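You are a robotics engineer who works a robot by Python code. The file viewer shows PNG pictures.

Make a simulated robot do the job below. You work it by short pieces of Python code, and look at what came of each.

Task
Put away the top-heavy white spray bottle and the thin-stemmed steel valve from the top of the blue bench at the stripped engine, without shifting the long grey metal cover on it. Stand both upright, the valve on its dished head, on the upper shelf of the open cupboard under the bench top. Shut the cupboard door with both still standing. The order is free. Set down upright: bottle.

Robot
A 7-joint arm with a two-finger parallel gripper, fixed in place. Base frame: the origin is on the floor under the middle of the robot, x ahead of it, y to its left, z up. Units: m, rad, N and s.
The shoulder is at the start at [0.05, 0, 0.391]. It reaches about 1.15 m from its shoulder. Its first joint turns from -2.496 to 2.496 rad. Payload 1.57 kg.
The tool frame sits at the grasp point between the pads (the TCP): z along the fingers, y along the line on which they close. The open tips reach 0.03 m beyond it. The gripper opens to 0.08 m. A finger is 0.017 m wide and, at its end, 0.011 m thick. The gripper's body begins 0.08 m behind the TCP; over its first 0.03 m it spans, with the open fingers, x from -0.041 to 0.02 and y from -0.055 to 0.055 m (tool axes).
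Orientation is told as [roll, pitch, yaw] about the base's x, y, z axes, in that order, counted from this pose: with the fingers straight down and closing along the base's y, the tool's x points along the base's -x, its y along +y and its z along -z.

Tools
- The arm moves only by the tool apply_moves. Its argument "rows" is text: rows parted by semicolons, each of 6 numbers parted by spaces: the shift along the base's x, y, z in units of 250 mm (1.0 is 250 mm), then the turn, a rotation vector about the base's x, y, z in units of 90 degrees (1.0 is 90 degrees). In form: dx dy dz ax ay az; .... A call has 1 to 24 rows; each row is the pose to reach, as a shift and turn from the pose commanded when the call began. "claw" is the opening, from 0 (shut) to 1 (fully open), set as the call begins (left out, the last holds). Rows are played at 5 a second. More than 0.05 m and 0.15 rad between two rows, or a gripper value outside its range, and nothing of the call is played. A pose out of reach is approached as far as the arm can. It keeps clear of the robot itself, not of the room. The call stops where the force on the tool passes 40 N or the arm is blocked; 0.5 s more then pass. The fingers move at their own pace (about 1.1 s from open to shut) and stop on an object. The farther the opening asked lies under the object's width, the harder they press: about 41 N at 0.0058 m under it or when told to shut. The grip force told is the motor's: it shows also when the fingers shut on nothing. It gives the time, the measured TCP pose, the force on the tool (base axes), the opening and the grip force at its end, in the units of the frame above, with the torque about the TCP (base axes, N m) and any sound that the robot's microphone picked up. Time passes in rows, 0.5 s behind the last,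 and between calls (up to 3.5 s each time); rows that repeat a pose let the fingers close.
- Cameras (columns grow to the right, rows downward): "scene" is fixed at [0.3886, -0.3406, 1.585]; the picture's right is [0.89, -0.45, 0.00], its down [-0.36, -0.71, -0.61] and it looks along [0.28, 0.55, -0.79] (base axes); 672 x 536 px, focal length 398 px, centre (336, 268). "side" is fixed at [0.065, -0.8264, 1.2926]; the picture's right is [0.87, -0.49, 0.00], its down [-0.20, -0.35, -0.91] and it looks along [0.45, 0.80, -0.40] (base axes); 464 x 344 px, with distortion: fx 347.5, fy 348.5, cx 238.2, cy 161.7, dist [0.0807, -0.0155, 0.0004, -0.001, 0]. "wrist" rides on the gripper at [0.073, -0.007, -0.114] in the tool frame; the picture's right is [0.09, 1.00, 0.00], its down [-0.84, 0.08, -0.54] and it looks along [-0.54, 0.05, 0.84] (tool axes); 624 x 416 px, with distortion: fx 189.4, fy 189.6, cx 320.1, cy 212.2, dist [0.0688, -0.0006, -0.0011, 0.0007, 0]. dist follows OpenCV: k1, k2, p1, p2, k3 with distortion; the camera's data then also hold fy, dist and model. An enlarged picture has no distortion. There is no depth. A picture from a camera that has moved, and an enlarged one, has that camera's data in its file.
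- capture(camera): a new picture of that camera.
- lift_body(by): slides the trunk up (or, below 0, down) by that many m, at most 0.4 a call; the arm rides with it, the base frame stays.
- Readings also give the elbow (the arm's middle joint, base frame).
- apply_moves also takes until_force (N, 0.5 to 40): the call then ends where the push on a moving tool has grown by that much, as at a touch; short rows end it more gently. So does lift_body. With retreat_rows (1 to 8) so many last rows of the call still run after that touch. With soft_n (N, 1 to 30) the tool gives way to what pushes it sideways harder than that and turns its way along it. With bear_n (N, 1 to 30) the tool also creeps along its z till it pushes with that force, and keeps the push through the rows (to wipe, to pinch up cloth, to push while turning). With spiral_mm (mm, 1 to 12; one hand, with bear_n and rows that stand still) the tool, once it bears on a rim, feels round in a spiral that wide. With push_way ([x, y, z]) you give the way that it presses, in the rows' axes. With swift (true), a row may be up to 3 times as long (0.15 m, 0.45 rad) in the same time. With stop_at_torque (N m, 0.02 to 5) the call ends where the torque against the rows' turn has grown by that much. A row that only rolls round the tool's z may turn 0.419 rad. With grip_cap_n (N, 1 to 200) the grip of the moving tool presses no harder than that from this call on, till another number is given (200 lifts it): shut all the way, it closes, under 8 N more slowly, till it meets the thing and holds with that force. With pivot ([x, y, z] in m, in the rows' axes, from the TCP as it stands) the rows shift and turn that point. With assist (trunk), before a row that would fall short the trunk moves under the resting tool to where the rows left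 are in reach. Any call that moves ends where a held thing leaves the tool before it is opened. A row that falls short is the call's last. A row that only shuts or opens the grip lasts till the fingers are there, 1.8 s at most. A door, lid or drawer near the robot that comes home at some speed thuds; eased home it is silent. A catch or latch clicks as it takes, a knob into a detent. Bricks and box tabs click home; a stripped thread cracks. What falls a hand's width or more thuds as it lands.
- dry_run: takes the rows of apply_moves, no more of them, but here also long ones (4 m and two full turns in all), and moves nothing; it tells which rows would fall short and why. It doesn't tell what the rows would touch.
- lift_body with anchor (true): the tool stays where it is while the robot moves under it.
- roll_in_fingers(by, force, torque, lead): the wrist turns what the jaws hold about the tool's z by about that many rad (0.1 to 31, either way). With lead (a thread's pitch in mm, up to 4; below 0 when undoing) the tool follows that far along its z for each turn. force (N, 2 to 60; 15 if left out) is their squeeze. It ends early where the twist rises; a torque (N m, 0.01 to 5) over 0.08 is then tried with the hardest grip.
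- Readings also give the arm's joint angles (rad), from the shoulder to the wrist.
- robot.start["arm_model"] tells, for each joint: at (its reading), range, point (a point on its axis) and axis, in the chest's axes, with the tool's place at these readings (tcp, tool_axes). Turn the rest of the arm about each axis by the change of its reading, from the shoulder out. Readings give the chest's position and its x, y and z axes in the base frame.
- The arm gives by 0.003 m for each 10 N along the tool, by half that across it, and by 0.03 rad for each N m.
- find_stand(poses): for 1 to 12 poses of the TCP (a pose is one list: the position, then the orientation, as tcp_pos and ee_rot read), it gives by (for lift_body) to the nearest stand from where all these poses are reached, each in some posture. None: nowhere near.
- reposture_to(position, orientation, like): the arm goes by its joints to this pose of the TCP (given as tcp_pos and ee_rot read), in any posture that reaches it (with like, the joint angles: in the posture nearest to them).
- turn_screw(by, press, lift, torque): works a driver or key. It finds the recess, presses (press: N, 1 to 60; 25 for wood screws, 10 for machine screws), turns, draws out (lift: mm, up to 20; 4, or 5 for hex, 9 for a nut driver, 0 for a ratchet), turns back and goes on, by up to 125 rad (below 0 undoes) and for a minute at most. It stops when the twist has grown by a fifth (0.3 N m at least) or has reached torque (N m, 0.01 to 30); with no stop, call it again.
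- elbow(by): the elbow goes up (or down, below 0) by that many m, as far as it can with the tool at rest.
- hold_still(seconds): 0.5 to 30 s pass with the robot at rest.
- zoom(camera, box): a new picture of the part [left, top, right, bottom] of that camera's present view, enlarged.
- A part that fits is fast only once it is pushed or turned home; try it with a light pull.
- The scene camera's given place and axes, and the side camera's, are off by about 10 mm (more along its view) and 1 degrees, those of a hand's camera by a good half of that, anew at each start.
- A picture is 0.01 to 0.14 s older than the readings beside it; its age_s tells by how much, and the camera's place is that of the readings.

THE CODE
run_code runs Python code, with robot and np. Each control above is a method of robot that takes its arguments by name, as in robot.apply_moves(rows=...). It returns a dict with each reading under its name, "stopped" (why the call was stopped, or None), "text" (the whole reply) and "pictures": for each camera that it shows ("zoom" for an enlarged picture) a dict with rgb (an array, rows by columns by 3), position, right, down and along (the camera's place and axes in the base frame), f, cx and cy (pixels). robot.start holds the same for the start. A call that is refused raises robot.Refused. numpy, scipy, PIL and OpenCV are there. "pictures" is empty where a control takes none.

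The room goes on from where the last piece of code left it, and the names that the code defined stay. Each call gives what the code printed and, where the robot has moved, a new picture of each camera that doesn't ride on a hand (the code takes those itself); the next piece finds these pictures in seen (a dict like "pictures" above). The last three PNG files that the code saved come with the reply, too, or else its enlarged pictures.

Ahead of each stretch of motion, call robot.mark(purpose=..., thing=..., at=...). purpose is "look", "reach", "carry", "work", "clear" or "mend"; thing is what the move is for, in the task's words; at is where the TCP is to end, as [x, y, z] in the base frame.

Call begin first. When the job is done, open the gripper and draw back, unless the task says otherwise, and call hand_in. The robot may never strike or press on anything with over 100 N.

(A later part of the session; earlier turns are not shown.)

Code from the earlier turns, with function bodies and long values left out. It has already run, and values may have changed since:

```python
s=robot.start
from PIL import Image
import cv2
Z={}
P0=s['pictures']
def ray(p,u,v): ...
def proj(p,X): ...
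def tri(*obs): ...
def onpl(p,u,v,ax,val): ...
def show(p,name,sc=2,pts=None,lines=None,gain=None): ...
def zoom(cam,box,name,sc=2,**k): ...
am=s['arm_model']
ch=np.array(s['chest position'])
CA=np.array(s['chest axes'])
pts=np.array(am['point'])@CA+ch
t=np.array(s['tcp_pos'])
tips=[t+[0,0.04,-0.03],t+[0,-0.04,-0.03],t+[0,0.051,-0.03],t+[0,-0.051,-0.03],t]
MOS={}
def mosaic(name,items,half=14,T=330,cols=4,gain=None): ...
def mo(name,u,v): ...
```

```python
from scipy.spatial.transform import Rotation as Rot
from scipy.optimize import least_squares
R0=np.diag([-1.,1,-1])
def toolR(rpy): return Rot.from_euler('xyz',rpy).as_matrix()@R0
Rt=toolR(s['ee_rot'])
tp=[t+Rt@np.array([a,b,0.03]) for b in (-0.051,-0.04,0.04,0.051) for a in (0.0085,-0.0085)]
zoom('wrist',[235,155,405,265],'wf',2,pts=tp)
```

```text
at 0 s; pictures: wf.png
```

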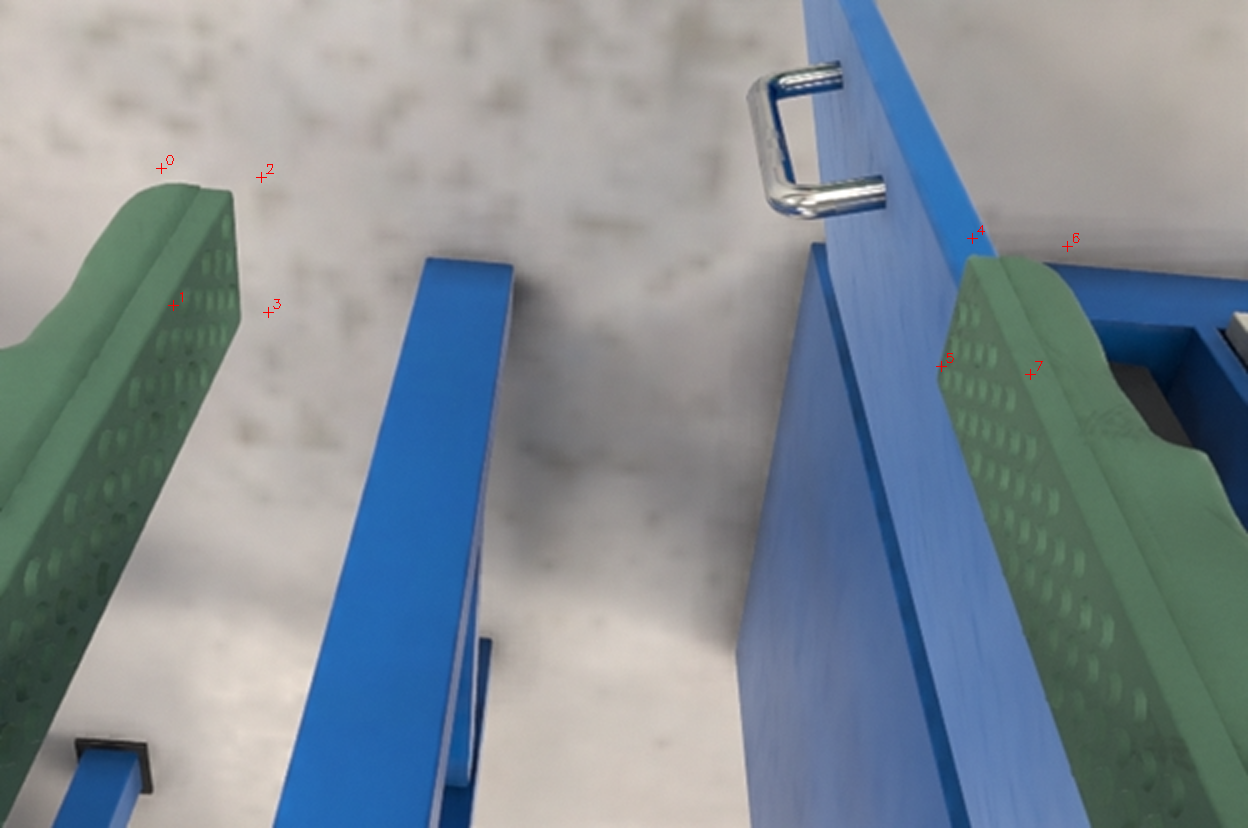

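```python
for n,c in dict(z1='scene',z2='side',z3='scene',z4='side',z5='side',z6='wrist',a1='side',a2='side',a3='scene',wf='wrist').items(): Z[n]['cam']=c
for c in P0: P0[c]['cam']=c
COR={c:np.zeros(6) for c in ['scene','side','wrist']}
def cor(p,C=None,cam=None):
    c=(C or COR)[cam or p['cam']]
    R=np.stack([p['right'],p['down'],p['along']],1)
    q=dict(p); q['position']=np.array(p['position'])+R@c[:3]
    R2=R@Rot.from_rotvec(c[3:]).as_matrix()
    q['right'],q['down'],q['along']=R2.T
    return q
def zo(n,u,v,sc): return (Z[n],(u+.5)/sc-.5,(v+.5)/sc-.5)
OBS={
'c_top':[mo('m1',169,154),mo('m1',495,139)],
'c_bot':[mo('m1',163,233),mo('m1',493,227)],
'f_top':[mo('m1',807,151),mo('m1',1141,153)],
'b_top':[mo('m1',196,482),mo('m1',521,468)],
'b2_top':[mo('m1',822,483),mo('m1',1143,460)],
'floor_c':[mo('m1',168,843),mo('m1',499,854),mo('m1',816,812)],
'h_top':[mo('m2',123,85),mo('m2',461,54),mo('m2',932,235)],
'h_bot':[mo('m2',136,193),mo('m2',464,243),mo('m2',863,50)],
'leg2_a':[mo('m2',1099,141),mo('m2',168,556)],
'leg2_b':[mo('m2',1238,151),mo('m2',65,373)],
'legf_a':[mo('m2',468,531),mo('m2',810,524),mo('m2',1156,455)],
'legf_b':[mo('m2',556,498),mo('m2',881,504),mo('m2',1084,537)],
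'door_ht':[mo('m2',852,842),mo('m2',1175,836)],
'rail':[mo('m2',878,812),mo('m2',1192,810)],
}
FIX=[(t+Rt@np.array([0.0085,-0.04,0.03]),zo('wf',233,191,2),0.0006),(t+Rt@np.array([-0.0085,-0.04,0.03]),zo('wf',241,320,2),0.0006),
(t+Rt@np.array([0.0085,0.04,0.03]),zo('wf',967,256,2),0.0006),(t+Rt@np.array([-0.0085,0.04,0.03]),zo('wf',937,381,2),0.0006),
(t+Rt@np.array([0,0.04,0.03]),zo('a2',654,728,3),0.001),(t+Rt@np.array([0,-0.050,0.029]),zo('a2',838,956,3),0.001),(t+Rt@np.array([0,-0.050,0.029]),zo('a3',1044,912,2),0.001)]
def cons(X):
    r=[X[k][2]/0.002 for k in ['floor_c','leg2_a','leg2_b','legf_a','legf_b']]
    r+=[(X['c_top'][2]-X[k][2])/0.001 for k in ['f_top','b_top']]
    r+=list((X['h_top']-X['h_bot'])[:2]/0.001)+list((X['c_top']-X['c_bot'])[:2]/0.001)
    a=X['f_top']-X['c_top'];b=X['b_top']-X['c_top']
    r.append(a@b/np.linalg.norm(a)/0.001)
    return r
def res1(o,X,C,sig=None):
    p,u,v=o; O,d=ray(cor(p,C),u,v); e=X-O; L=e@d
    if sig is None: sig=np.hypot(0.0006,L*(0.0015 if p['cam']=='wrist' else 0.0008))
    return (e-L*d)/sig
def BA(verbose=True):
    names=list(OBS); cams=list(COR)
    x0=np.concatenate([COR[c] for c in cams]+[tri(*[(cor(p),u,v) for p,u,v in OBS[n]])[0] for n in names])
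    def un(x): return {c:x[6*i:6*i+6] for i,c in enumerate(cams)},{n:x[18+3*i:21+3*i] for i,n in enumerate(names)}
    def f(x):
        C,X=un(x); r=[]
        for n in names:
            for o in OBS[n]: r+=list(res1(o,X[n],C))
        for Y,o,sg in FIX: r+=list(res1(o,Y,C,sg))
        r+=cons(X)
        for c in cams:
            k=0.6 if c=='wrist' else 1
            r+=list(C[c]/(k*np.array([.007,.007,.014,.012,.012,.012])))
        return np.array(r)
    so=least_squares(f,x0,x_scale=0.01,loss='soft_l1',f_scale=2)
    C,X=un(so.x); sd=np.sqrt(np.diag(np.linalg.inv(so.jac.T@so.jac))); _,S=un(sd)
    COR.update(C)
    if verbose:
        print('cost',so.cost)
        for c in cams: print(c,C[c].round(4))
        for n in names: print(n,X[n].round(4),'sd',S[n].round(4),[round(float(np.linalg.norm(res1(o,X[n],C))),1) for o in OBS[n]])
        print([round(float(np.linalg.norm(res1(o,Y,C,sg))),1) for Y,o,sg in FIX])
    return X
np.set_printoptions(suppress=True,linewidth=150)
X=BA()
def T3(*obs): return tri(*[(cor(p),u,v) for p,u,v in obs])
def PL(o,ax,val): return onpl(cor(o[0]),o[1],o[2],ax,val)
zoom('scene',[345,82,415,160],'b1',2)
zoom('side',[240,47,290,104],'b2',3)
zoom('scene',[350,145,440,230],'b3',2)
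Z['b1']['cam']='scene';Z['b2']['cam']='side';Z['b3']['cam']='scene'
```

```text
cost 7.308407325154892
scene [-0.0001 -0.0018  0.0196 -0.0139  0.0016 -0.0033]
side [ 0.0025  0.0076  0.0149  0.0057 -0.0012  0.0053]
wrist [ 0.002  -0.0035  0.0046 -0.0094 -0.0009 -0.0019]
c_top [0.651  0.0502 0.857 ] sd [0.0021 0.0025 0.0026] [0.3, 0.1]
c_bot [0.6511 0.0501 0.8308] sd [0.0021 0.0026 0.0025] [0.2, 0.1]
f_top [0.6526 1.2486 0.857 ] sd [0.0065 0.0115 0.0028] [0.1, 0.2]
b_top [1.116  0.0495 0.8569] sd [0.0047 0.0041 0.0028] [0.1, 0.2]
b2_top [ 0.7005 -0.0811  0.857 ] sd [0.0024 0.0024 0.0026] [0.1, 0.1]
floor_c [0.7086 0.0716 0.    ] sd [0.0031 0.0027 0.0019] [0.2, 0.2, 0.1]
h_top [0.5044 0.0198 0.3902] sd [0.0018 0.0016 0.0024] [0.5, 0.1, 0.3]
h_bot [0.5043 0.0198 0.2712] sd [0.0019 0.0017 0.0029] [0.5, 0.1, 0.5]
leg2_a [ 0.7438 -0.1829 -0.0001] sd [0.0034 0.0028 0.0019] [0.2, 0.2]
leg2_b [ 0.7431 -0.1246 -0.0002] sd [0.0033 0.0028 0.0019] [0.3, 0.3]
legf_a [0.6948 1.1469 0.    ] sd [0.0058 0.0074 0.0019] [0.1, 0.1, 0.1]
legf_b [ 0.738   1.1477 -0.0001] sd [0.0059 0.0074 0.0019] [0.2, 0.3, 0.1]
door_ht [0.6899 0.0699 0.7567] sd [0.0024 0.0028 0.0027] [0.1, 0.1]
rail [0.6956 0.0701 0.7636] sd [0.0024 0.0028 0.0028] [0.2, 0.3]
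[0.6, 1.1, 1.0, 0.5, 0.8, 0.5, 0.8]
at 0 s; pictures: b1.png, b2.png, b3.png
```

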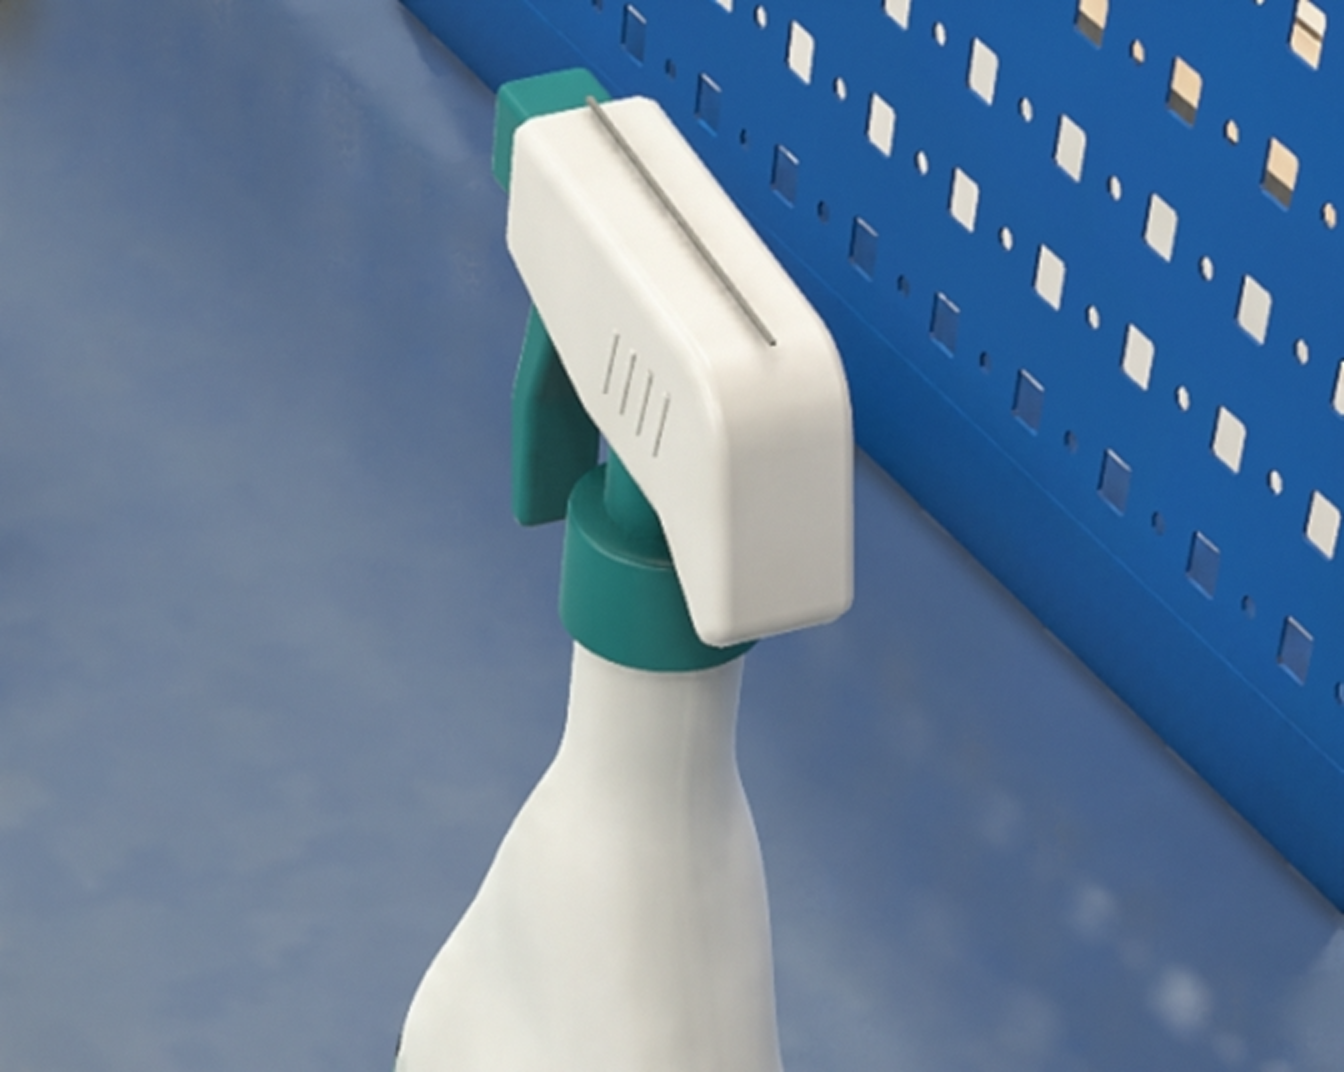

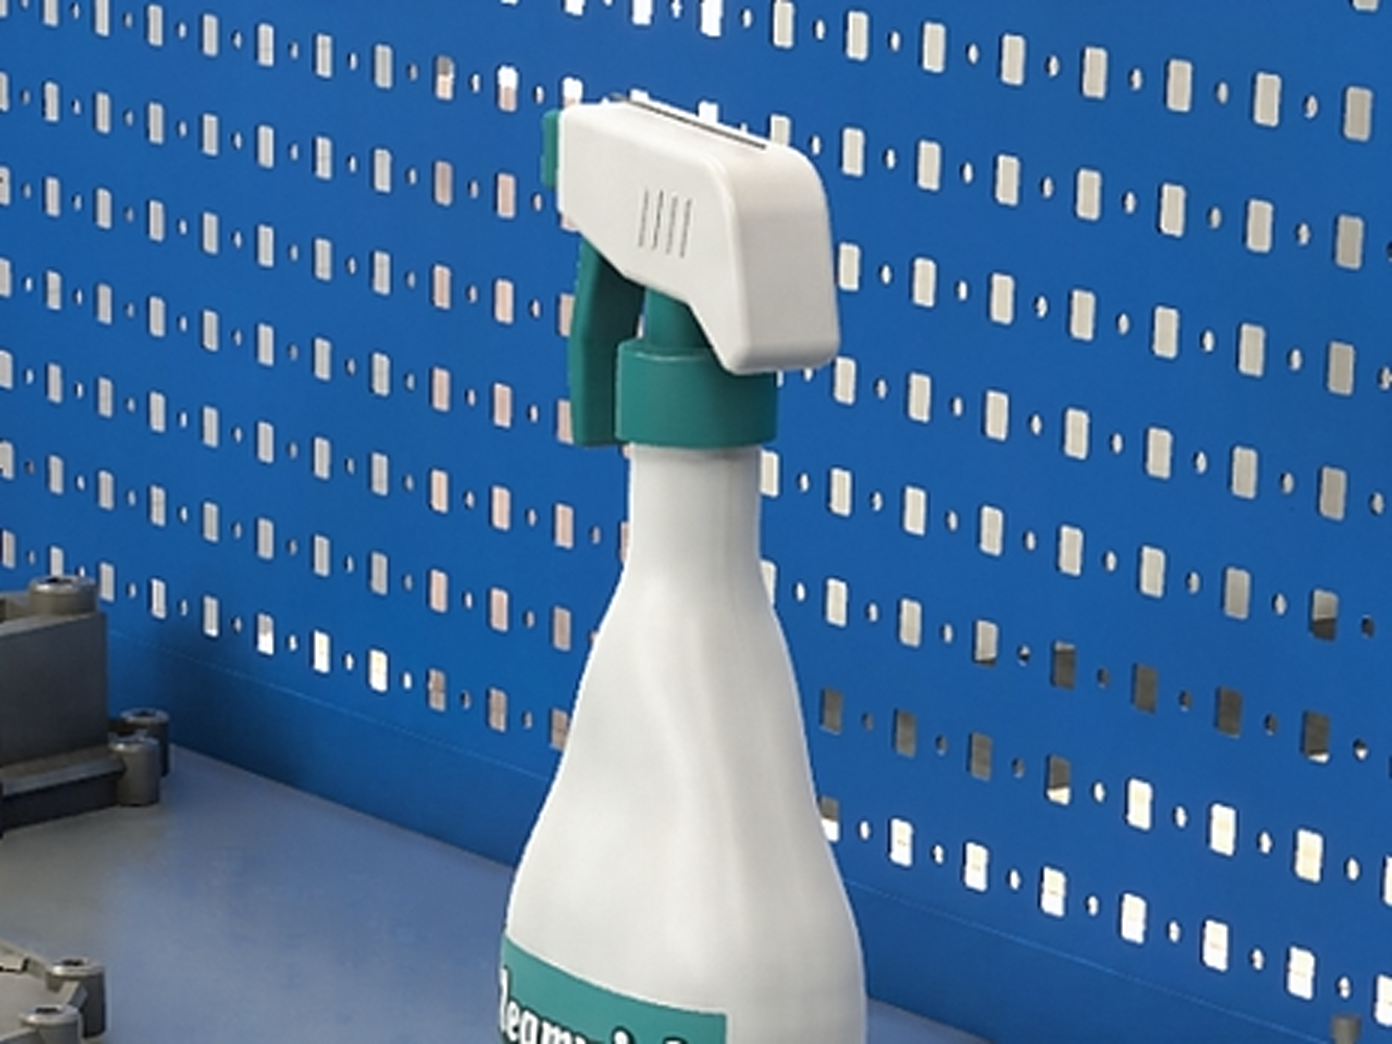

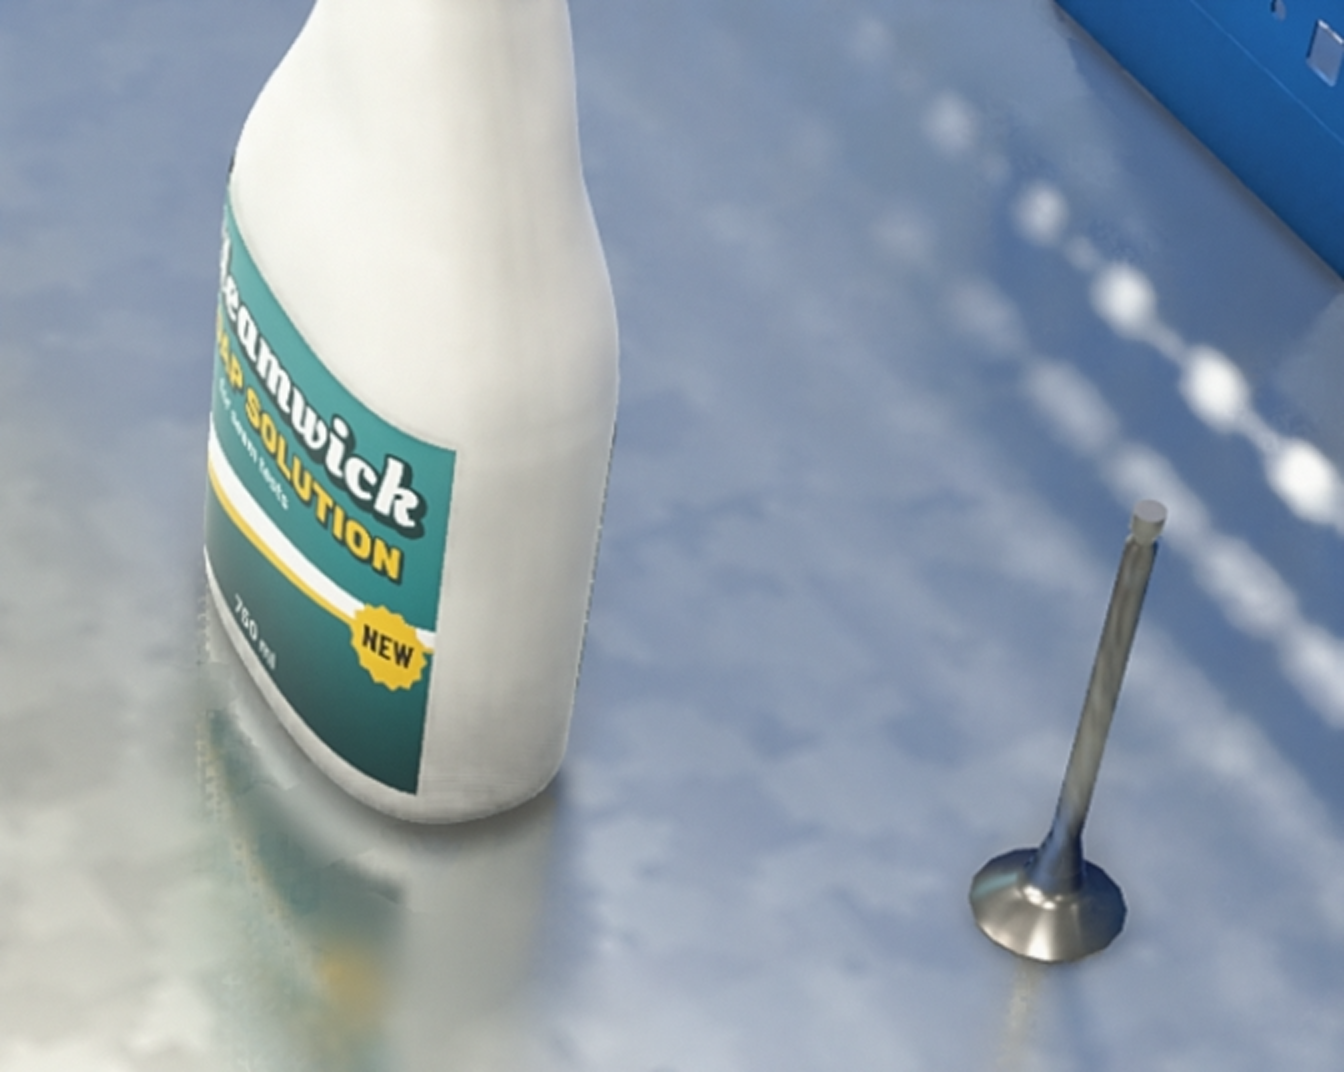

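```python
print('seam back',T3(zo('b1',773,344,2),zo('b2',765,147,3)))
print('seam front',T3(zo('b1',590,99,2),zo('b2',620,98,3)))
print('trigger low',T3(zo('b1',525,526,2),zo('b2',581,446,3)))
print('collar bot centre',T3(zo('b1',662,612,2),zo('b2',696,434,3)))
print('neck bot centre',T3(zo('b1',648,755,2),zo('b2',693,560,3)))
print('tail low',T3(zo('b1',720,645,2),zo('b2',742,373,3)))
print('valve top',T3(zo('b3',1149,511,2),(Z['z2'],325,210)))
print('valve base',T3(zo('b3',1048,904,2),(Z['z2'],319,304)),PL(zo('b3',1048,904,2),2,0.858))
print('valve rim',PL(zo('b3',969,898,2),2,0.858),PL(zo('b3',1127,908,2),2,0.858))
print('label corner',T3(zo('b3',456,450,2),zo('b2',726,1014,3)),T3(zo('b3',416,795,2),(Z['z2'],199,291)))
print('bottle base',[PL(zo('b3',u,v,2),2,0.858) for u,v in [(212,610),(300,762),(380,815),(440,824),(510,808),(560,770)]])
for u,v in [(630,460),(758,460),(626,560),(760,560),(590,650),(790,650),(555,780),(815,780),(510,900),(855,900)]: print(PL(zo('b2',u,v,3),1,0.316))
print('door free top',PL(mo('m2',175,851),2,0.7567),PL(mo('m2',134,806),2,0.7567),'hinge',PL(mo('m2',808,807),2,0.7567))
print('opening top left',PL(zo('z4',374,139,2),0,0.6956),PL(zo('z4',390,300,2),0,0.7086),PL(zo('z4',376,300,2),0,0.7086))
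print('shelf left', T3((Z['z3'],277,155),zo('z6',711,567,2)))
mosaic('m3',[('scene',335,303),('wrist',433,257),('scene',363,358),('side',267,250)],half=20,T=500,cols=2,gain=0.7)
```

```text
seam back (array([0.8221, 0.2858, 1.1243]), [0.0, 0.0])
seam front (array([0.8299, 0.3519, 1.127 ]), [0.0006, 0.0006])
trigger low (array([0.8222, 0.3506, 1.0573]), [0.0004, 0.0004])
collar bot centre (array([0.8236, 0.3099, 1.0652]), [0.0001, 0.0001])
neck bot centre (array([0.823 , 0.3089, 1.0399]), [0.0001, 0.0001])
tail low (array([0.8123, 0.2768, 1.0825]), [0.0002, 0.0002])
valve top (array([0.9073, 0.1927, 0.9578]), [0.0, 0.0])
valve base (array([0.9066, 0.1917, 0.858 ]), [0.0002, 0.0002]) [0.9064 0.1918 0.858 ]
valve rim [0.8935 0.2001 0.858 ] [0.9197 0.1839 0.858 ]
label corner (array([0.8041, 0.2642, 0.9567]), [0.0001, 0.0001]) (array([0.8043, 0.2645, 0.8688]), [0.0001, 0.0001])
bottle base [array([0.7999, 0.3392, 0.858 ]), array([0.7943, 0.2922, 0.858 ]), array([0.8013, 0.272 , 0.858 ]), array([0.8107, 0.2644, 0.858 ]), array([0.8255, 0.2621, 0.858 ]), array([0.84  , 0.2668, 0.858 ])]
[0.8115 0.316  1.0601]
[0.8431 0.316  1.0575]
[0.811  0.316  1.0399]
[0.8444 0.316  1.0369]
[0.8026 0.316  1.0223]
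[0.8526 0.316  1.0174]
[0.7946 0.316  0.9963]
[0.8601 0.316  0.9892]
[0.784  0.316  0.9724]
[0.8716 0.316  0.9621]
door free top [0.4704 0.0112 0.7567] [0.4671 0.0226 0.7567] hinge [0.6859 0.081  0.7567]
opening top left [0.6956 0.2929 0.7628] [0.7086 0.2998 0.6659] [0.7086 0.3149 0.6597]
shelf left (array([0.7165, 0.303 , 0.4282]), [0.0004, 0.0004])
at 0 s; pictures: m3.png
```

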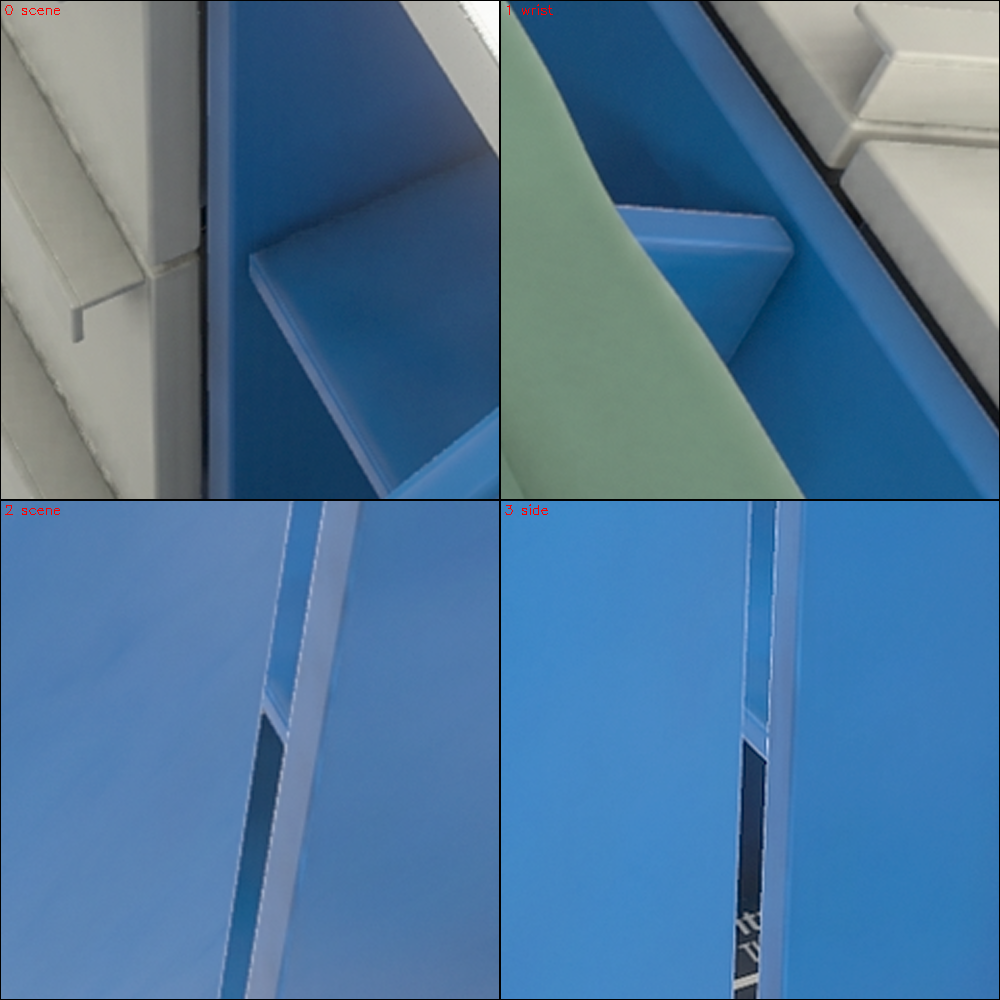

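```python
def rv(a,q): return Rot.from_rotvec(np.array(a,float)*q).as_matrix()
LIM=np.array(am['range'])
def FK(q,dz=0):
    p=np.array([0.051,0.0007,0.391+dz]);R=rv([0,0,-1],q[0]);pts=[p]
    seq=[(0.085,[0,1,0],q[1]),(.072,[0,1,0],q[1]),(.072,[0,1,0],q[1]),(.072,[1,0,0],q[2]),(.072,[1,0,0],q[2])]+[(.072,[0,1,0],q[3])]*4+[(.072,[0,0,1],q[4]),(.063,[0,1,0],q[5]),(.072,[0,1,0],q[5]),(.072,[0,1,0],q[5]),(.06,[0,0,1],q[6]),(.155,[0,0,1],0)]
    for L,a,x in seq:
        p=p+R[:,2]*L;R=R@rv(a,x);pts.append(p)
    return p,R,np.array(pts)
p_,R_,pp=FK(am['at']);print(p_,R_.round(3),pp[9])
def TR(tilt,yaw,roll=0): # tilt below horizontal, degrees
    return rv([0,0,1],np.radians(yaw))@rv([0,1,0],np.radians(tilt-90))@R0@rv([0,0,1],np.radians(roll))
def RPY(R): return Rot.from_matrix(R@R0.T).as_euler('xyz')
def IK(p,R,q,dz=0,n=12):
    q=np.array(q,float)
    def err(q):
        a,B,_=FK(q,dz);return np.r_[p-a,0.3*Rot.from_matrix(R@B.T).as_rotvec()]
    for _ in range(n):
        e=err(q)
        if np.linalg.norm(e)<2e-4: break
        J=np.stack([(e-err(q+1e-5*np.eye(7)[i]))/1e-5 for i in range(7)],1)
        q=np.clip(q+J.T@np.linalg.solve(J@J.T+1e-4*np.eye(6),e),LIM[:,0],LIM[:,1])
    return q,np.linalg.norm(err(q))
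from scipy.interpolate import CubicSpline,PchipInterpolator
def path(W,step=0.04,astep=0.12,n=None,ease=(1,1),tip=0.0):
    W=np.array([list(w)+[0]*(6-len(w)) for w in W],float)
    d=np.maximum(np.linalg.norm(np.diff(W[:,:3],axis=0),axis=1),1e-3); u=np.r_[0,np.cumsum(d)]
    f=PchipInterpolator(u,W) 
    U=np.linspace(0,u[-1],400);V=f(U)
    c=np.maximum(np.linalg.norm(np.diff(V[:,:3],axis=0),axis=1)/step,np.radians(np.linalg.norm(np.diff(V[:,3:],axis=0),axis=1))/astep)
    c=np.r_[0,np.cumsum(c)]
    a=[0.35,0.7] if ease[0] else []; b=[0.7,0.3] if ease[1] else []
    m=max(0,int(np.ceil(c[-1]-sum(a)-sum(b)))) if n is None else n-len(a)-len(b)
    w=np.cumsum(a+[1]*m+b);w=w/w[-1]*c[-1]
    V=f(np.interp(w,c,U))
    return [(v[:3]-tip*TR(*v[3:])[:,2],TR(*v[3:])) for v in V]
def rows(ps,p0,Rc):
    return '; '.join(' '.join('%.5f'%x for x in np.r_[(p-p0)/0.25,Rot.from_matrix(R@Rc.T).as_rotvec()/(np.pi/2)]) for p,R in ps)
def boxd(P,lo,hi): return np.linalg.norm(np.maximum(0,np.maximum(np.array(lo)-P,P-np.array(hi))),axis=-1)
HINGE=np.array([0.693,0.072])
BOX=dict(top=([.651,.05,.83],[1.116,1.25,.857]),rail=([.6956,.07,.7636],[.71,.8,.83]),rw=([.7086,.0716,0],[1.1,.0866,.83]),lw=([.7086,.3,0],[1.1,.315,.83]),draw=([.67,.318,.05],[1.1,.85,.77]),top2=([.70,-1.3,.83],[1.2,-.081,.857]),eng=([-.4,.30,.3],[.42,.8,1.0]))
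def clear(q,dz=0,ang=195):
    p,R,pts=FK(q,dz)
    S=[(x,0.07) for x in pts[1:11]]+[(x,0.055) for x in pts[11:14]]+[(pts[14],0.04)]
    S+=[(p+R@np.array(a),r) for a,r in [([.08,-.007,-.122],.022),([-.03,0,-.115],.025),([0,.045,-.09],.02),([0,-.045,-.09],.02),([0,.035,.022],.01),([0,-.035,.022],.01)]]
    C=np.array([x for x,r in S]);r=np.array([r for x,r in S]); o={k:(boxd(C,*b)-r) for k,b in BOX.items()}
    Cd=(C-np.r_[HINGE,0])@rv([0,0,1],np.radians(ang)); o['door']=boxd(Cd,[0,-.012,.06],[.232,0,.757])-r
    k=sorted(o,key=lambda k:o[k].min())[:2]
    return [(a,int(o[a].argmin()),round(float(o[a].min()),3)) for a in k]
def sim(ps,q,dz=0,every=3):
    for i,(p,R) in enumerate(ps):
        q,e=IK(p,R,q,dz)
        if i%every==0 or i==len(ps)-1: print(i,p.round(3),q.round(2),round(e,4),FK(q,dz)[2][9].round(2),clear(q,dz))
    return q
print('crank',T3((P0['scene'],235,294.5),(P0['side'],172,193)))
q=np.array(am['at'])
A=path([[.3863,-.0855,.7368,90,0],[.42,-.03,.87,70,7],[.50,.13,1.0,42,18]]);print(len(A));q=sim(A,q)
print(robot.dry_run(rows=rows(A,t,Rt))['text'])
B=path([[.5,.13,1.0,42,18],[.62,.225,1.07,22,22],[.73,.272,1.06,12,22],[.8235,.3095,1.046,12,22]]);q=sim(B,q)
Cc=path([[.8235,.3095,1.046,12,22],[.81,.304,1.085,12,22],[.62,.23,1.085,12,20],[.56,.20,1.02,12,19],[.56,.185,.72,12,15],[.62,.185,.645,12,12],[.85,.21,.64,12,12]]);print(len(Cc));q=sim(Cc,q,every=2)
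print(robot.dry_run(rows=rows(A[3::4]+B[2::3]+Cc[1::2],t,Rt)))
```

```text
[ 0.38647401 -0.08471867  0.73761505] [[-1.    -0.001  0.   ]
 [-0.001  1.     0.   ]
 [-0.     0.    -1.   ]] [ 0.14719393 -0.083723    0.99384984]
crank (array([0.4235, 0.3369, 0.638 ]), [0.004, 0.004])
12
0 [ 0.388 -0.082  0.749] [-0.08 -0.03  0.17  0.33 -0.35  0.63 -0.01] 0.0 [ 0.14 -0.08  1.  ] [('door', 18, 0.09), ('eng', 0, 0.229)]
3 [ 0.41  -0.048  0.84 ] [-0.18 -0.04  0.13  0.27 -0.29  0.64 -0.05] 0.0 [ 0.12 -0.06  1.02] [('door', 18, 0.077), ('eng', 0, 0.229)]
6 [0.444 0.016 0.924] [-0.28 -0.03  0.09  0.21 -0.21  0.61 -0.05] 0.0 [ 0.11 -0.04  1.03] [('door', 19, 0.141), ('top', 19, 0.196)]
9 [0.485 0.099 0.985] [-0.36 -0.01  0.05  0.18 -0.12  0.55 -0.02] 0.0 [ 0.12 -0.    1.04] [('eng', 16, 0.162), ('top', 19, 0.17)]
11 [0.5  0.13 1.  ] [-0.39  0.    0.03  0.18 -0.1   0.53 -0.  ] 0.0001 [0.13 0.01 1.04] [('eng', 16, 0.14), ('top', 19, 0.169)]
every row is in reach
0 [0.507 0.138 1.008] [-0.39  0.01  0.03  0.17 -0.09  0.52 -0.  ] 0.0002 [0.14 0.01 1.03] [('eng', 16, 0.136), ('top', 19, 0.17)]
3 [0.577 0.198 1.061] [-0.43  0.07  0.02  0.11 -0.06  0.46 -0.01] 0.0 [0.19 0.05 1.03] [('eng', 16, 0.132), ('top', 19, 0.188)]
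6 [0.679 0.252 1.066] [-0.44  0.13  0.02  0.1  -0.05  0.34 -0.  ] 0.0 [0.27 0.09 0.99] [('eng', 9, 0.129), ('top', 14, 0.168)]
9 [0.787 0.295 1.052] [-0.38  0.26 -0.   -0.03  0.01  0.37 -0.  ] 0.0255 [0.38 0.13 0.92] [('eng', 9, 0.084), ('top', 14, 0.102)]
11 [0.824 0.31  1.046] [-0.38  0.29 -0.   -0.07 -0.01  0.4  -0.02] 0.0513 [0.39 0.14 0.9 ] [('eng', 9, 0.074), ('top', 14, 0.093)]
27
0 [0.821 0.308 1.059] [-2.19 -0.2   0.44  0.17  0.62 -0.37 -2.55] 0.1592 [0.34 0.02 0.91] [('eng', 12, 0.112), ('door', 7, 0.126)]
2 [0.775 0.291 1.085] [ 2.46  0.65 -0.63 -0.3  -2.86 -0.68 -3.  ] 1.3481 [-0.04 -0.43  0.59] [('eng', 0, 0.229), ('door', 0, 0.345)]
4 [0.702 0.263 1.085] [ 2.46  0.65 -0.63 -0.3  -2.86 -0.68 -3.  ] 1.2943 [-0.04 -0.43  0.59] [('eng', 0, 0.229), ('door', 0, 0.345)]
6 [0.629 0.234 1.085] [ 2.46  0.65 -0.63 -0.3  -2.86 -0.68 -3.  ] 1.242 [-0.04 -0.43  0.59] [('eng', 0, 0.229), ('door', 0, 0.345)]
8 [0.57  0.207 1.048] [ 2.46  0.65 -0.63 -0.3  -2.86 -0.68 -3.  ] 1.1834 [-0.04 -0.43  0.59] [('eng', 0, 0.229), ('door', 0, 0.345)]
10 [0.56  0.195 0.973] [ 2.46  0.65 -0.63 -0.3  -2.86 -0.68 -3.  ] 1.1411 [-0.04 -0.43  0.59] [('eng', 0, 0.229), ('door', 0, 0.345)]
12 [0.56  0.19  0.895] [ 2.46  0.65 -0.63 -0.3  -2.86 -0.68 -3.  ] 1.1107 [-0.04 -0.43  0.59] [('eng', 0, 0.229), ('door', 0, 0.345)]
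14 [0.56  0.187 0.817] [ 2.46  0.65 -0.63 -0.3  -2.86 -0.68 -3.  ] 1.0866 [-0.04 -0.43  0.59] [('eng', 0, 0.229), ('door', 0, 0.345)]
16 [0.56  0.185 0.739] [ 2.46  0.65 -0.63 -0.3  -2.86 -0.68 -3.  ] 1.0686 [-0.04 -0.43  0.59] [('eng', 0, 0.229), ('door', 0, 0.345)]
18 [0.586 0.185 0.667] [ 2.46  0.65 -0.63 -0.3  -2.86 -0.68 -3.  ] 1.0663 [-0.04 -0.43  0.59] [('eng', 0, 0.229), ('door', 0, 0.345)]
20 [0.656 0.186 0.643] [ 2.46  0.65 -0.63 -0.3  -2.86 -0.68 -3.  ] 1.0946 [-0.04 -0.43  0.59] [('eng', 0, 0.229), ('door', 0, 0.345)]
22 [0.734 0.194 0.641] [ 2.46  0.65 -0.63 -0.3  -2.86 -0.68 -3.  ] 1.1384 [-0.04 -0.43  0.59] [('eng', 0, 0.229), ('door', 0, 0.345)]
24 [0.811 0.204 0.64 ] [ 2.46  0.65 -0.63 -0.3  -2.86 -0.68 -3.  ] 1.1879 [-0.04 -0.43  0.59] [('eng', 0, 0.229), ('door', 0, 0.345)]
26 [0.85 0.21 0.64] [ 2.46  0.65 -0.63 -0.3  -2.86 -0.68 -3.  ] 1.214 [-0.04 -0.43  0.59] [('eng', 0, 0.229), ('door', 0, 0.345)]
{'stopped': None, 'text': "would fall short: row 6, 7, 8, 9 (row 6: the arm can't take that pose from this posture; short by 0.016 m and 0.017 rad; another posture of the arm reaches the last pose; with assist the robot looks for a place from which the rows are in reach)", 'would fall short': "row 6, 7, 8, 9 (row 6: the arm can't take that pose from this posture; short by 0.016 m and 0.017 rad; another posture of the arm reaches the last pose; with assist the robot looks for a place from which the rows are in reach)", 'pictures': {}}
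at 0 s; pictures: scene, side
```

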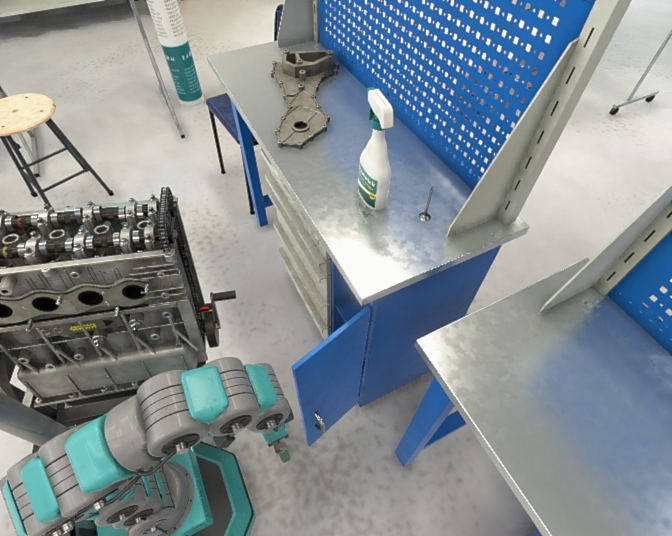

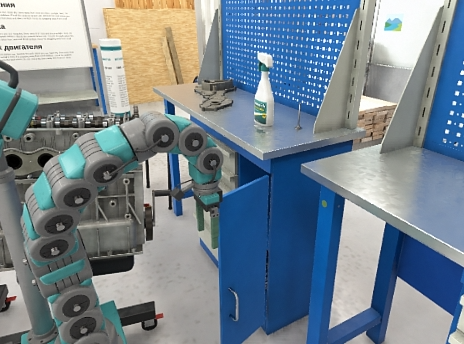

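```python
def IK(p,R,q,dz=0):
    q0=np.clip(np.array(q,float),LIM[:,0]+1e-6,LIM[:,1]-1e-6)
    def err(q):
        a,B,_=FK(q,dz);return np.r_[p-a,0.3*Rot.from_matrix(R@B.T).as_rotvec(),0.01*(q-q0)]
    so=least_squares(err,q0,bounds=(LIM[:,0],LIM[:,1]))
    return so.x,np.linalg.norm(so.fun[:6])
qs=[-0.3,0.1,0,0.15,0,0.2,0]
for name,p,yaw,tilts in [('bottle',[.8235,.3095,1.046],22,[0,6,12]),('lift',[.815,.306,1.075],22,[0,6,12]),('valve',[.9,.19,.935],12.6,[20,25,30,35]),('shelfB',[.85,.21,.62],13,[0,6,12]),('frontB',[.57,.17,.65],16,[0,6,12]),('shelfV',[.76,.17,.505],13,[25,30,35])]:
    for dz in [0.06,0.09]:
        for ti in tilts:
            q,e=IK(np.array(p),TR(ti,yaw),qs,dz)
            print(name,dz,ti,q.round(2),round(e,4),clear(q,dz))
print(robot.find_stand(poses=[[.8235,.3095,1.046,*RPY(TR(0,22))],[.815,.306,1.075,*RPY(TR(0.5,22))],[.9,.19,.935,*RPY(TR(28,12.6))]])['text'])
zoom('scene',[100,170,300,420],'e1',2);Z['e1']['cam']='scene'
```

```text
bottle 0.06 0 [-0.35  0.22 -0.02  0.14  0.04  0.12 -0.01] 0.0001 [('eng', 9, 0.076), ('top', 14, 0.087)]
bottle 0.06 6 [-0.34  0.25 -0.02  0.07  0.03  0.22  0.  ] 0.0001 [('eng', 9, 0.076), ('top', 14, 0.1)]
bottle 0.06 12 [-0.37  0.31 -0.01 -0.05  0.01  0.35 -0.  ] 0.0048 [('eng', 9, 0.073), ('top', 14, 0.11)]
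bottle 0.09 0 [-0.37  0.2  -0.01  0.19  0.04  0.07 -0.03] 0.0001 [('eng', 9, 0.078), ('top', 14, 0.087)]
bottle 0.09 6 [-0.35  0.22 -0.02  0.14  0.04  0.16 -0.01] 0.0001 [('eng', 9, 0.079), ('top', 14, 0.1)]
bottle 0.09 12 [-0.34  0.25 -0.02  0.06  0.03  0.26  0.  ] 0.0001 [('eng', 9, 0.078), ('top', 14, 0.114)]
lift 0.06 0 [-0.34  0.23 -0.02  0.1   0.04  0.16 -0.  ] 0.0001 [('eng', 9, 0.078), ('top', 14, 0.116)]
lift 0.06 6 [-0.34  0.28 -0.02 -0.    0.02  0.29  0.01] 0.0004 [('eng', 9, 0.076), ('top', 14, 0.129)]
lift 0.06 12 [-0.37  0.3  -0.   -0.06  0.01  0.36 -0.  ] 0.0154 [('eng', 9, 0.074), ('door', 6, 0.121)]
lift 0.09 0 [-0.36  0.2  -0.01  0.16  0.04  0.11 -0.02] 0.0001 [('eng', 9, 0.083), ('top', 14, 0.116)]
lift 0.09 6 [-0.34  0.23 -0.02  0.1   0.04  0.2  -0.  ] 0.0001 [('eng', 9, 0.083), ('top', 14, 0.129)]
lift 0.09 12 [-0.34  0.28 -0.02 -0.01  0.02  0.33  0.01] 0.0005 [('eng', 9, 0.08), ('top', 14, 0.143)]
valve 0.06 20 [-0.26  0.31  0.02  0.01 -0.02  0.31 -0.01] 0.0003 [('top', 14, 0.022), ('rail', 14, 0.067)]
valve 0.06 25 [-0.22  0.35  0.   -0.06 -0.    0.4  -0.  ] 0.0112 [('top', 14, 0.027), ('door', 7, 0.049)]
valve 0.06 30 [-0.22  0.35  0.   -0.07 -0.    0.42 -0.  ] 0.0269 [('top', 14, 0.027), ('door', 7, 0.052)]
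valve 0.06 35 [-0.22  0.35  0.   -0.07  0.    0.45 -0.  ] 0.0429 [('top', 14, 0.027), ('door', 7, 0.055)]
valve 0.09 20 [-0.26  0.28  0.03  0.09 -0.03  0.24 -0.01] 0.0001 [('top', 14, 0.022), ('rail', 14, 0.067)]
valve 0.09 25 [-0.26  0.32  0.02 -0.   -0.01  0.35 -0.01] 0.0004 [('top', 14, 0.035), ('rail', 14, 0.076)]
valve 0.09 30 [-0.22  0.36  0.   -0.07 -0.    0.42 -0.  ] 0.013 [('top', 14, 0.038), ('door', 6, 0.062)]
valve 0.09 35 [-0.22  0.36  0.   -0.07 -0.    0.45 -0.  ] 0.029 [('top', 14, 0.039), ('door', 6, 0.064)]
shelfB 0.06 0 [-0.28  0.26  0.01  0.44  0.05 -0.33 -0.04] 0.0001 [('door', 9, 0.019), ('rw', 17, 0.039)]
shelfB 0.06 6 [-0.27  0.25  0.    0.43  0.06 -0.27 -0.04] 0.0001 [('door', 9, 0.02), ('rw', 17, 0.039)]
shelfB 0.06 12 [-0.26  0.24 -0.01  0.41  0.08 -0.2  -0.04] 0.0002 [('door', 9, 0.024), ('rw', 17, 0.04)]
shelfB 0.09 0 [-0.28  0.28  0.01  0.44  0.04 -0.35 -0.04] 0.0001 [('door', 9, 0.019), ('rw', 17, 0.039)]
shelfB 0.09 6 [-0.28  0.27  0.01  0.43  0.05 -0.29 -0.04] 0.0001 [('door', 9, 0.02), ('rw', 17, 0.039)]
shelfB 0.09 12 [-0.27  0.26 -0.    0.42  0.07 -0.23 -0.04] 0.0001 [('door', 9, 0.025), ('rw', 17, 0.04)]
frontB 0.06 0 [-0.4   0.06 -0.06  0.65  0.18 -0.35  0.05] 0.0789 [('door', 17, 0.059), ('draw', 18, 0.079)]
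frontB 0.06 6 [-0.38  0.03 -0.04  0.65  0.14 -0.3   0.01] 0.063 [('door', 17, 0.055), ('rw', 19, 0.087)]
frontB 0.06 12 [-0.37  0.02 -0.03  0.65  0.11 -0.25 -0.01] 0.0453 [('door', 17, 0.052), ('rw', 19, 0.093)]
frontB 0.09 0 [-0.43  0.09 -0.09  0.65  0.25 -0.38  0.1 ] 0.0876 [('door', 17, 0.064), ('draw', 18, 0.07)]
frontB 0.09 6 [-0.39  0.06 -0.04  0.65  0.15 -0.32  0.03] 0.0729 [('door', 17, 0.057), ('draw', 18, 0.084)]
frontB 0.09 12 [-0.37  0.04 -0.03  0.65  0.12 -0.27  0.  ] 0.0559 [('door', 17, 0.054), ('rw', 19, 0.089)]
shelfV 0.06 25 [-0.24  0.22  0.    0.51  0.02 -0.23 -0.01] 0.0001 [('door', 17, 0.004), ('rw', 17, 0.008)]
shelfV 0.06 30 [-0.24  0.22 -0.    0.49  0.02 -0.18 -0.01] 0.0001 [('door', 17, 0.005), ('rw', 17, 0.006)]
shelfV 0.06 35 [-0.24  0.21 -0.    0.47  0.02 -0.12 -0.01] 0.0001 [('rw', 17, 0.005), ('door', 17, 0.007)]
shelfV 0.09 25 [-0.24  0.24  0.01  0.51  0.01 -0.26 -0.01] 0.0001 [('door', 17, 0.004), ('rw', 17, 0.008)]
shelfV 0.09 30 [-0.24  0.24  0.    0.5   0.02 -0.2  -0.01] 0.0001 [('door', 17, 0.005), ('rw', 17, 0.006)]
shelfV 0.09 35 [-0.24  0.23 -0.    0.48  0.02 -0.14 -0.01] 0.0001 [('rw', 17, 0.005), ('door', 17, 0.007)]
solution.py:74: UserWarning: Gimbal lock detected. Setting third angle to zero since it is not possible to uniquely determine all angles.
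by: None
at 0 s; pictures: scene, side, e1.png
```

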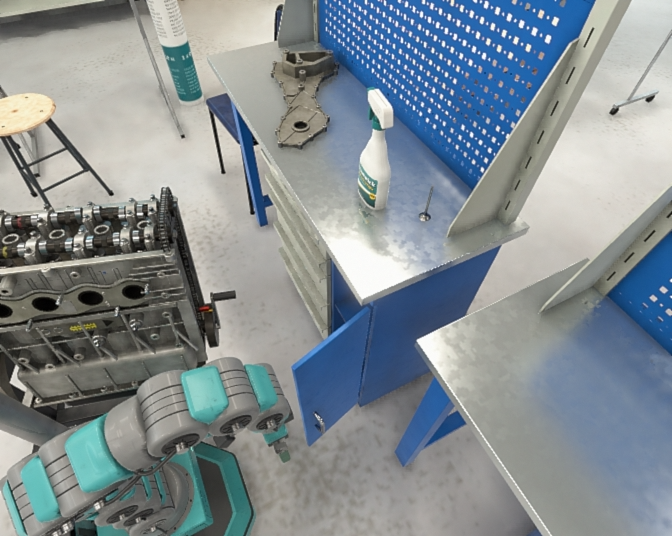

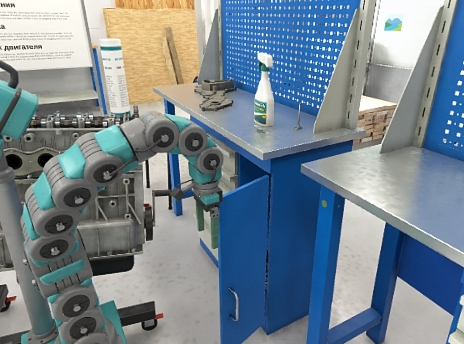

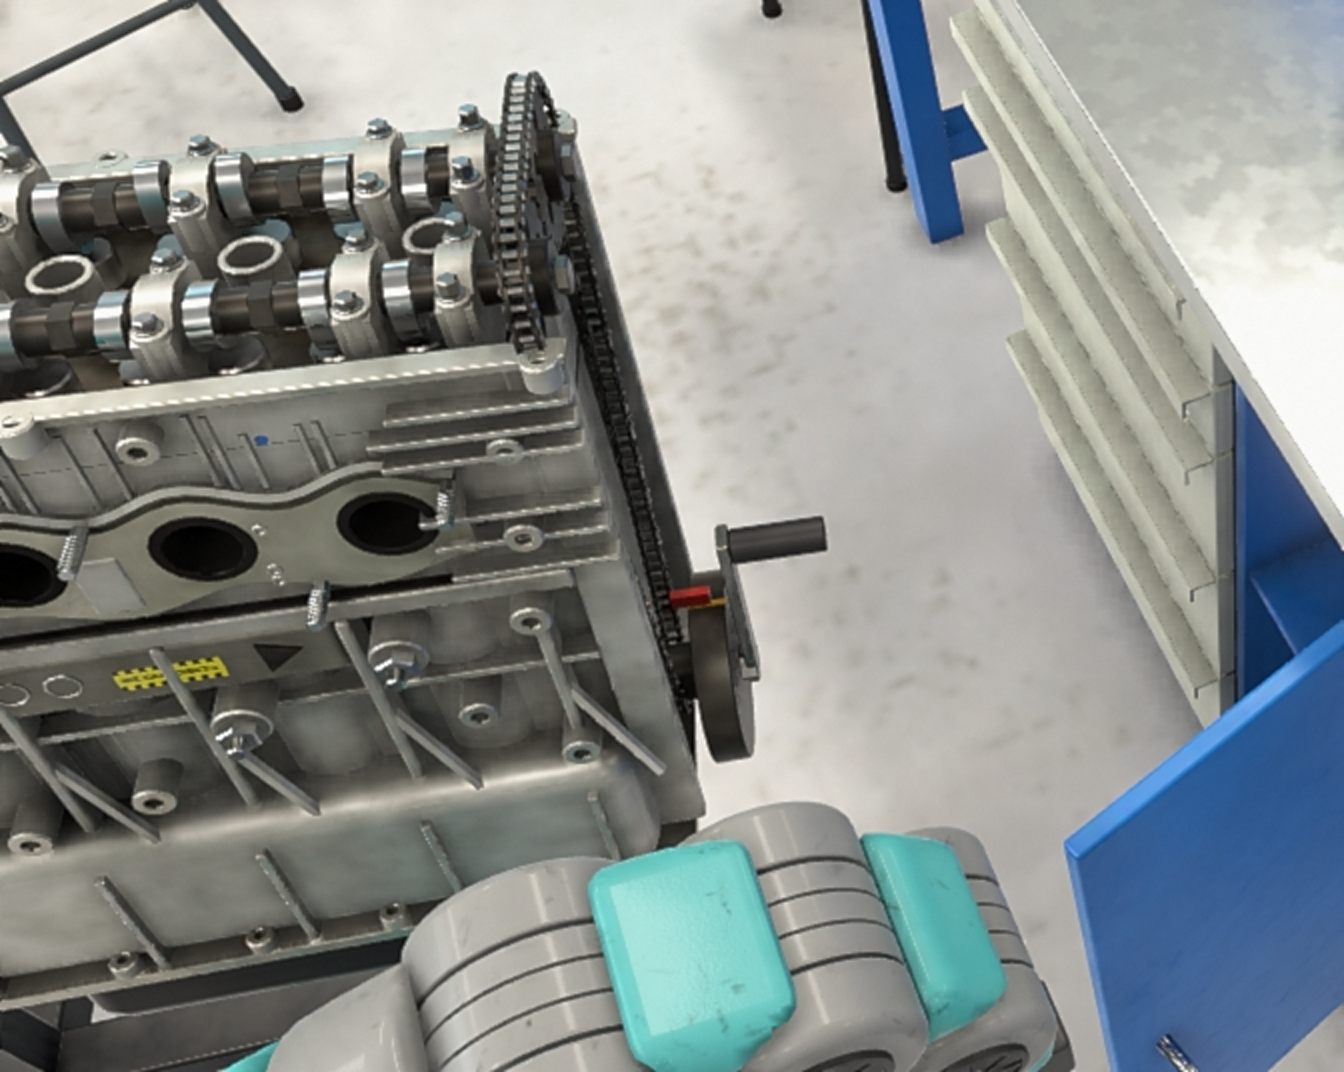

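```python
for a,b in [((529,620),(561,352)),((581,749),(567,500)),((479,714),(502,447)),((138,451),(345,158)),((708,596),(657,455)),((722,528),(676,390))]:
    print(T3(zo('e1',*a,2),zo('a1',*b,3)))
for z in [0.9,0.93,0.96]: print(z,PL(zo('e1',543,372,2),2,z),PL(zo('e1',12,425,2),2,z),PL(zo('a1',279,133,3),2,z))
for z in [0.78,0.82,0.86]: print(z,PL(zo('e1',442,522,2),2,z),PL(zo('e1',313,622,2),2,z))
# inner reach limit (planar), radial distance from the first joint
def rmin(z,ti,dz):
    def f(x):
        q=[0,x[0],0,0.635,0,(np.radians(90+ti)-3*x[0]-4*0.635)/3,0]
        return FK(q,dz)[0]
    xs=np.linspace(-0.41,0.4,120);P=np.array([f([x]) for x in xs])
    if z>P[:,2].max(): return np.nan
    o=np.argsort(P[:,2]);return np.interp(z,P[o,2],P[o,0])-0.051
for dz in [-0.1,0,0.05,0.09]:
    for ti in [0,10,20,30]:
        print(dz,ti,[round(float(rmin(z,ti,dz)),3) for z in [1.0,.9,.85,.8,.75,.7,.65,.6,.55,.5]])
```

```text
(array([0.2569, 0.2703, 0.7594]), [0.0006, 0.0006])
(array([0.2434, 0.2578, 0.6377]), [0.0002, 0.0002])
(array([0.2046, 0.2738, 0.6888]), [0.0005, 0.0005])
(array([0.1393, 0.3272, 0.9196]), [0.001, 0.001])
(array([0.3387, 0.3522, 0.6023]), [0.0001, 0.0001])
(array([0.3637, 0.3596, 0.6565]), [0.0001, 0.0001])
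0.9 [0.3184 0.3076 0.9   ] [0.0794 0.3904 0.9   ] [0.1038 0.4834 0.9   ]
0.93 [0.3218 0.2791 0.93  ] [0.0935 0.3583 0.93  ] [0.1013 0.3805 0.93  ]
0.96 [0.3252 0.2507 0.96  ] [0.1076 0.3261 0.96  ] [0.0988 0.2777 0.96  ]
0.78 [0.2308 0.3399 0.78  ] [0.1574 0.3057 0.78  ]
0.82 [0.2391 0.306  0.82  ] [0.1694 0.2736 0.82  ]
0.86 [0.2474 0.2722 0.86  ] [0.1814 0.2415 0.86  ]
-0.1 0 [nan, nan, nan, 0.327, 0.459, 0.526, 0.572, 0.605, 0.629, 0.645]
-0.1 10 [nan, nan, nan, nan, 0.324, 0.453, 0.519, 0.564, 0.597, 0.62]
-0.1 20 [nan, nan, nan, nan, nan, 0.319, 0.443, 0.507, 0.551, 0.582]
-0.1 30 [nan, nan, nan, nan, nan, nan, 0.316, 0.429, 0.49, 0.532]
0 0 [nan, 0.327, 0.459, 0.526, 0.572, 0.605, 0.629, 0.645, 0.654, 0.658]
0 10 [nan, nan, 0.324, 0.453, 0.519, 0.564, 0.597, 0.62, 0.635, 0.644]
0 20 [nan, nan, nan, 0.319, 0.443, 0.507, 0.551, 0.582, 0.604, 0.618]
0 30 [nan, nan, nan, nan, 0.316, 0.429, 0.49, 0.532, 0.561, 0.582]
0.05 0 [nan, 0.459, 0.526, 0.572, 0.605, 0.629, 0.645, 0.654, 0.658, 0.654]
0.05 10 [nan, 0.324, 0.453, 0.519, 0.564, 0.597, 0.62, 0.635, 0.644, 0.646]
0.05 20 [nan, nan, 0.319, 0.443, 0.507, 0.551, 0.582, 0.604, 0.618, 0.626]
0.05 30 [nan, nan, nan, 0.316, 0.429, 0.49, 0.532, 0.561, 0.582, 0.595]
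0.09 0 [nan, 0.514, 0.564, 0.599, 0.625, 0.642, 0.653, 0.657, 0.656, 0.647]
0.09 10 [nan, 0.436, 0.508, 0.557, 0.591, 0.616, 0.633, 0.643, 0.646, 0.643]
0.09 20 [nan, nan, 0.426, 0.496, 0.543, 0.576, 0.6, 0.616, 0.625, 0.627]
0.09 30 [nan, nan, 0.216, 0.413, 0.479, 0.524, 0.556, 0.578, 0.593, 0.6]
at 0 s; pictures: none, as the robot has not moved
```

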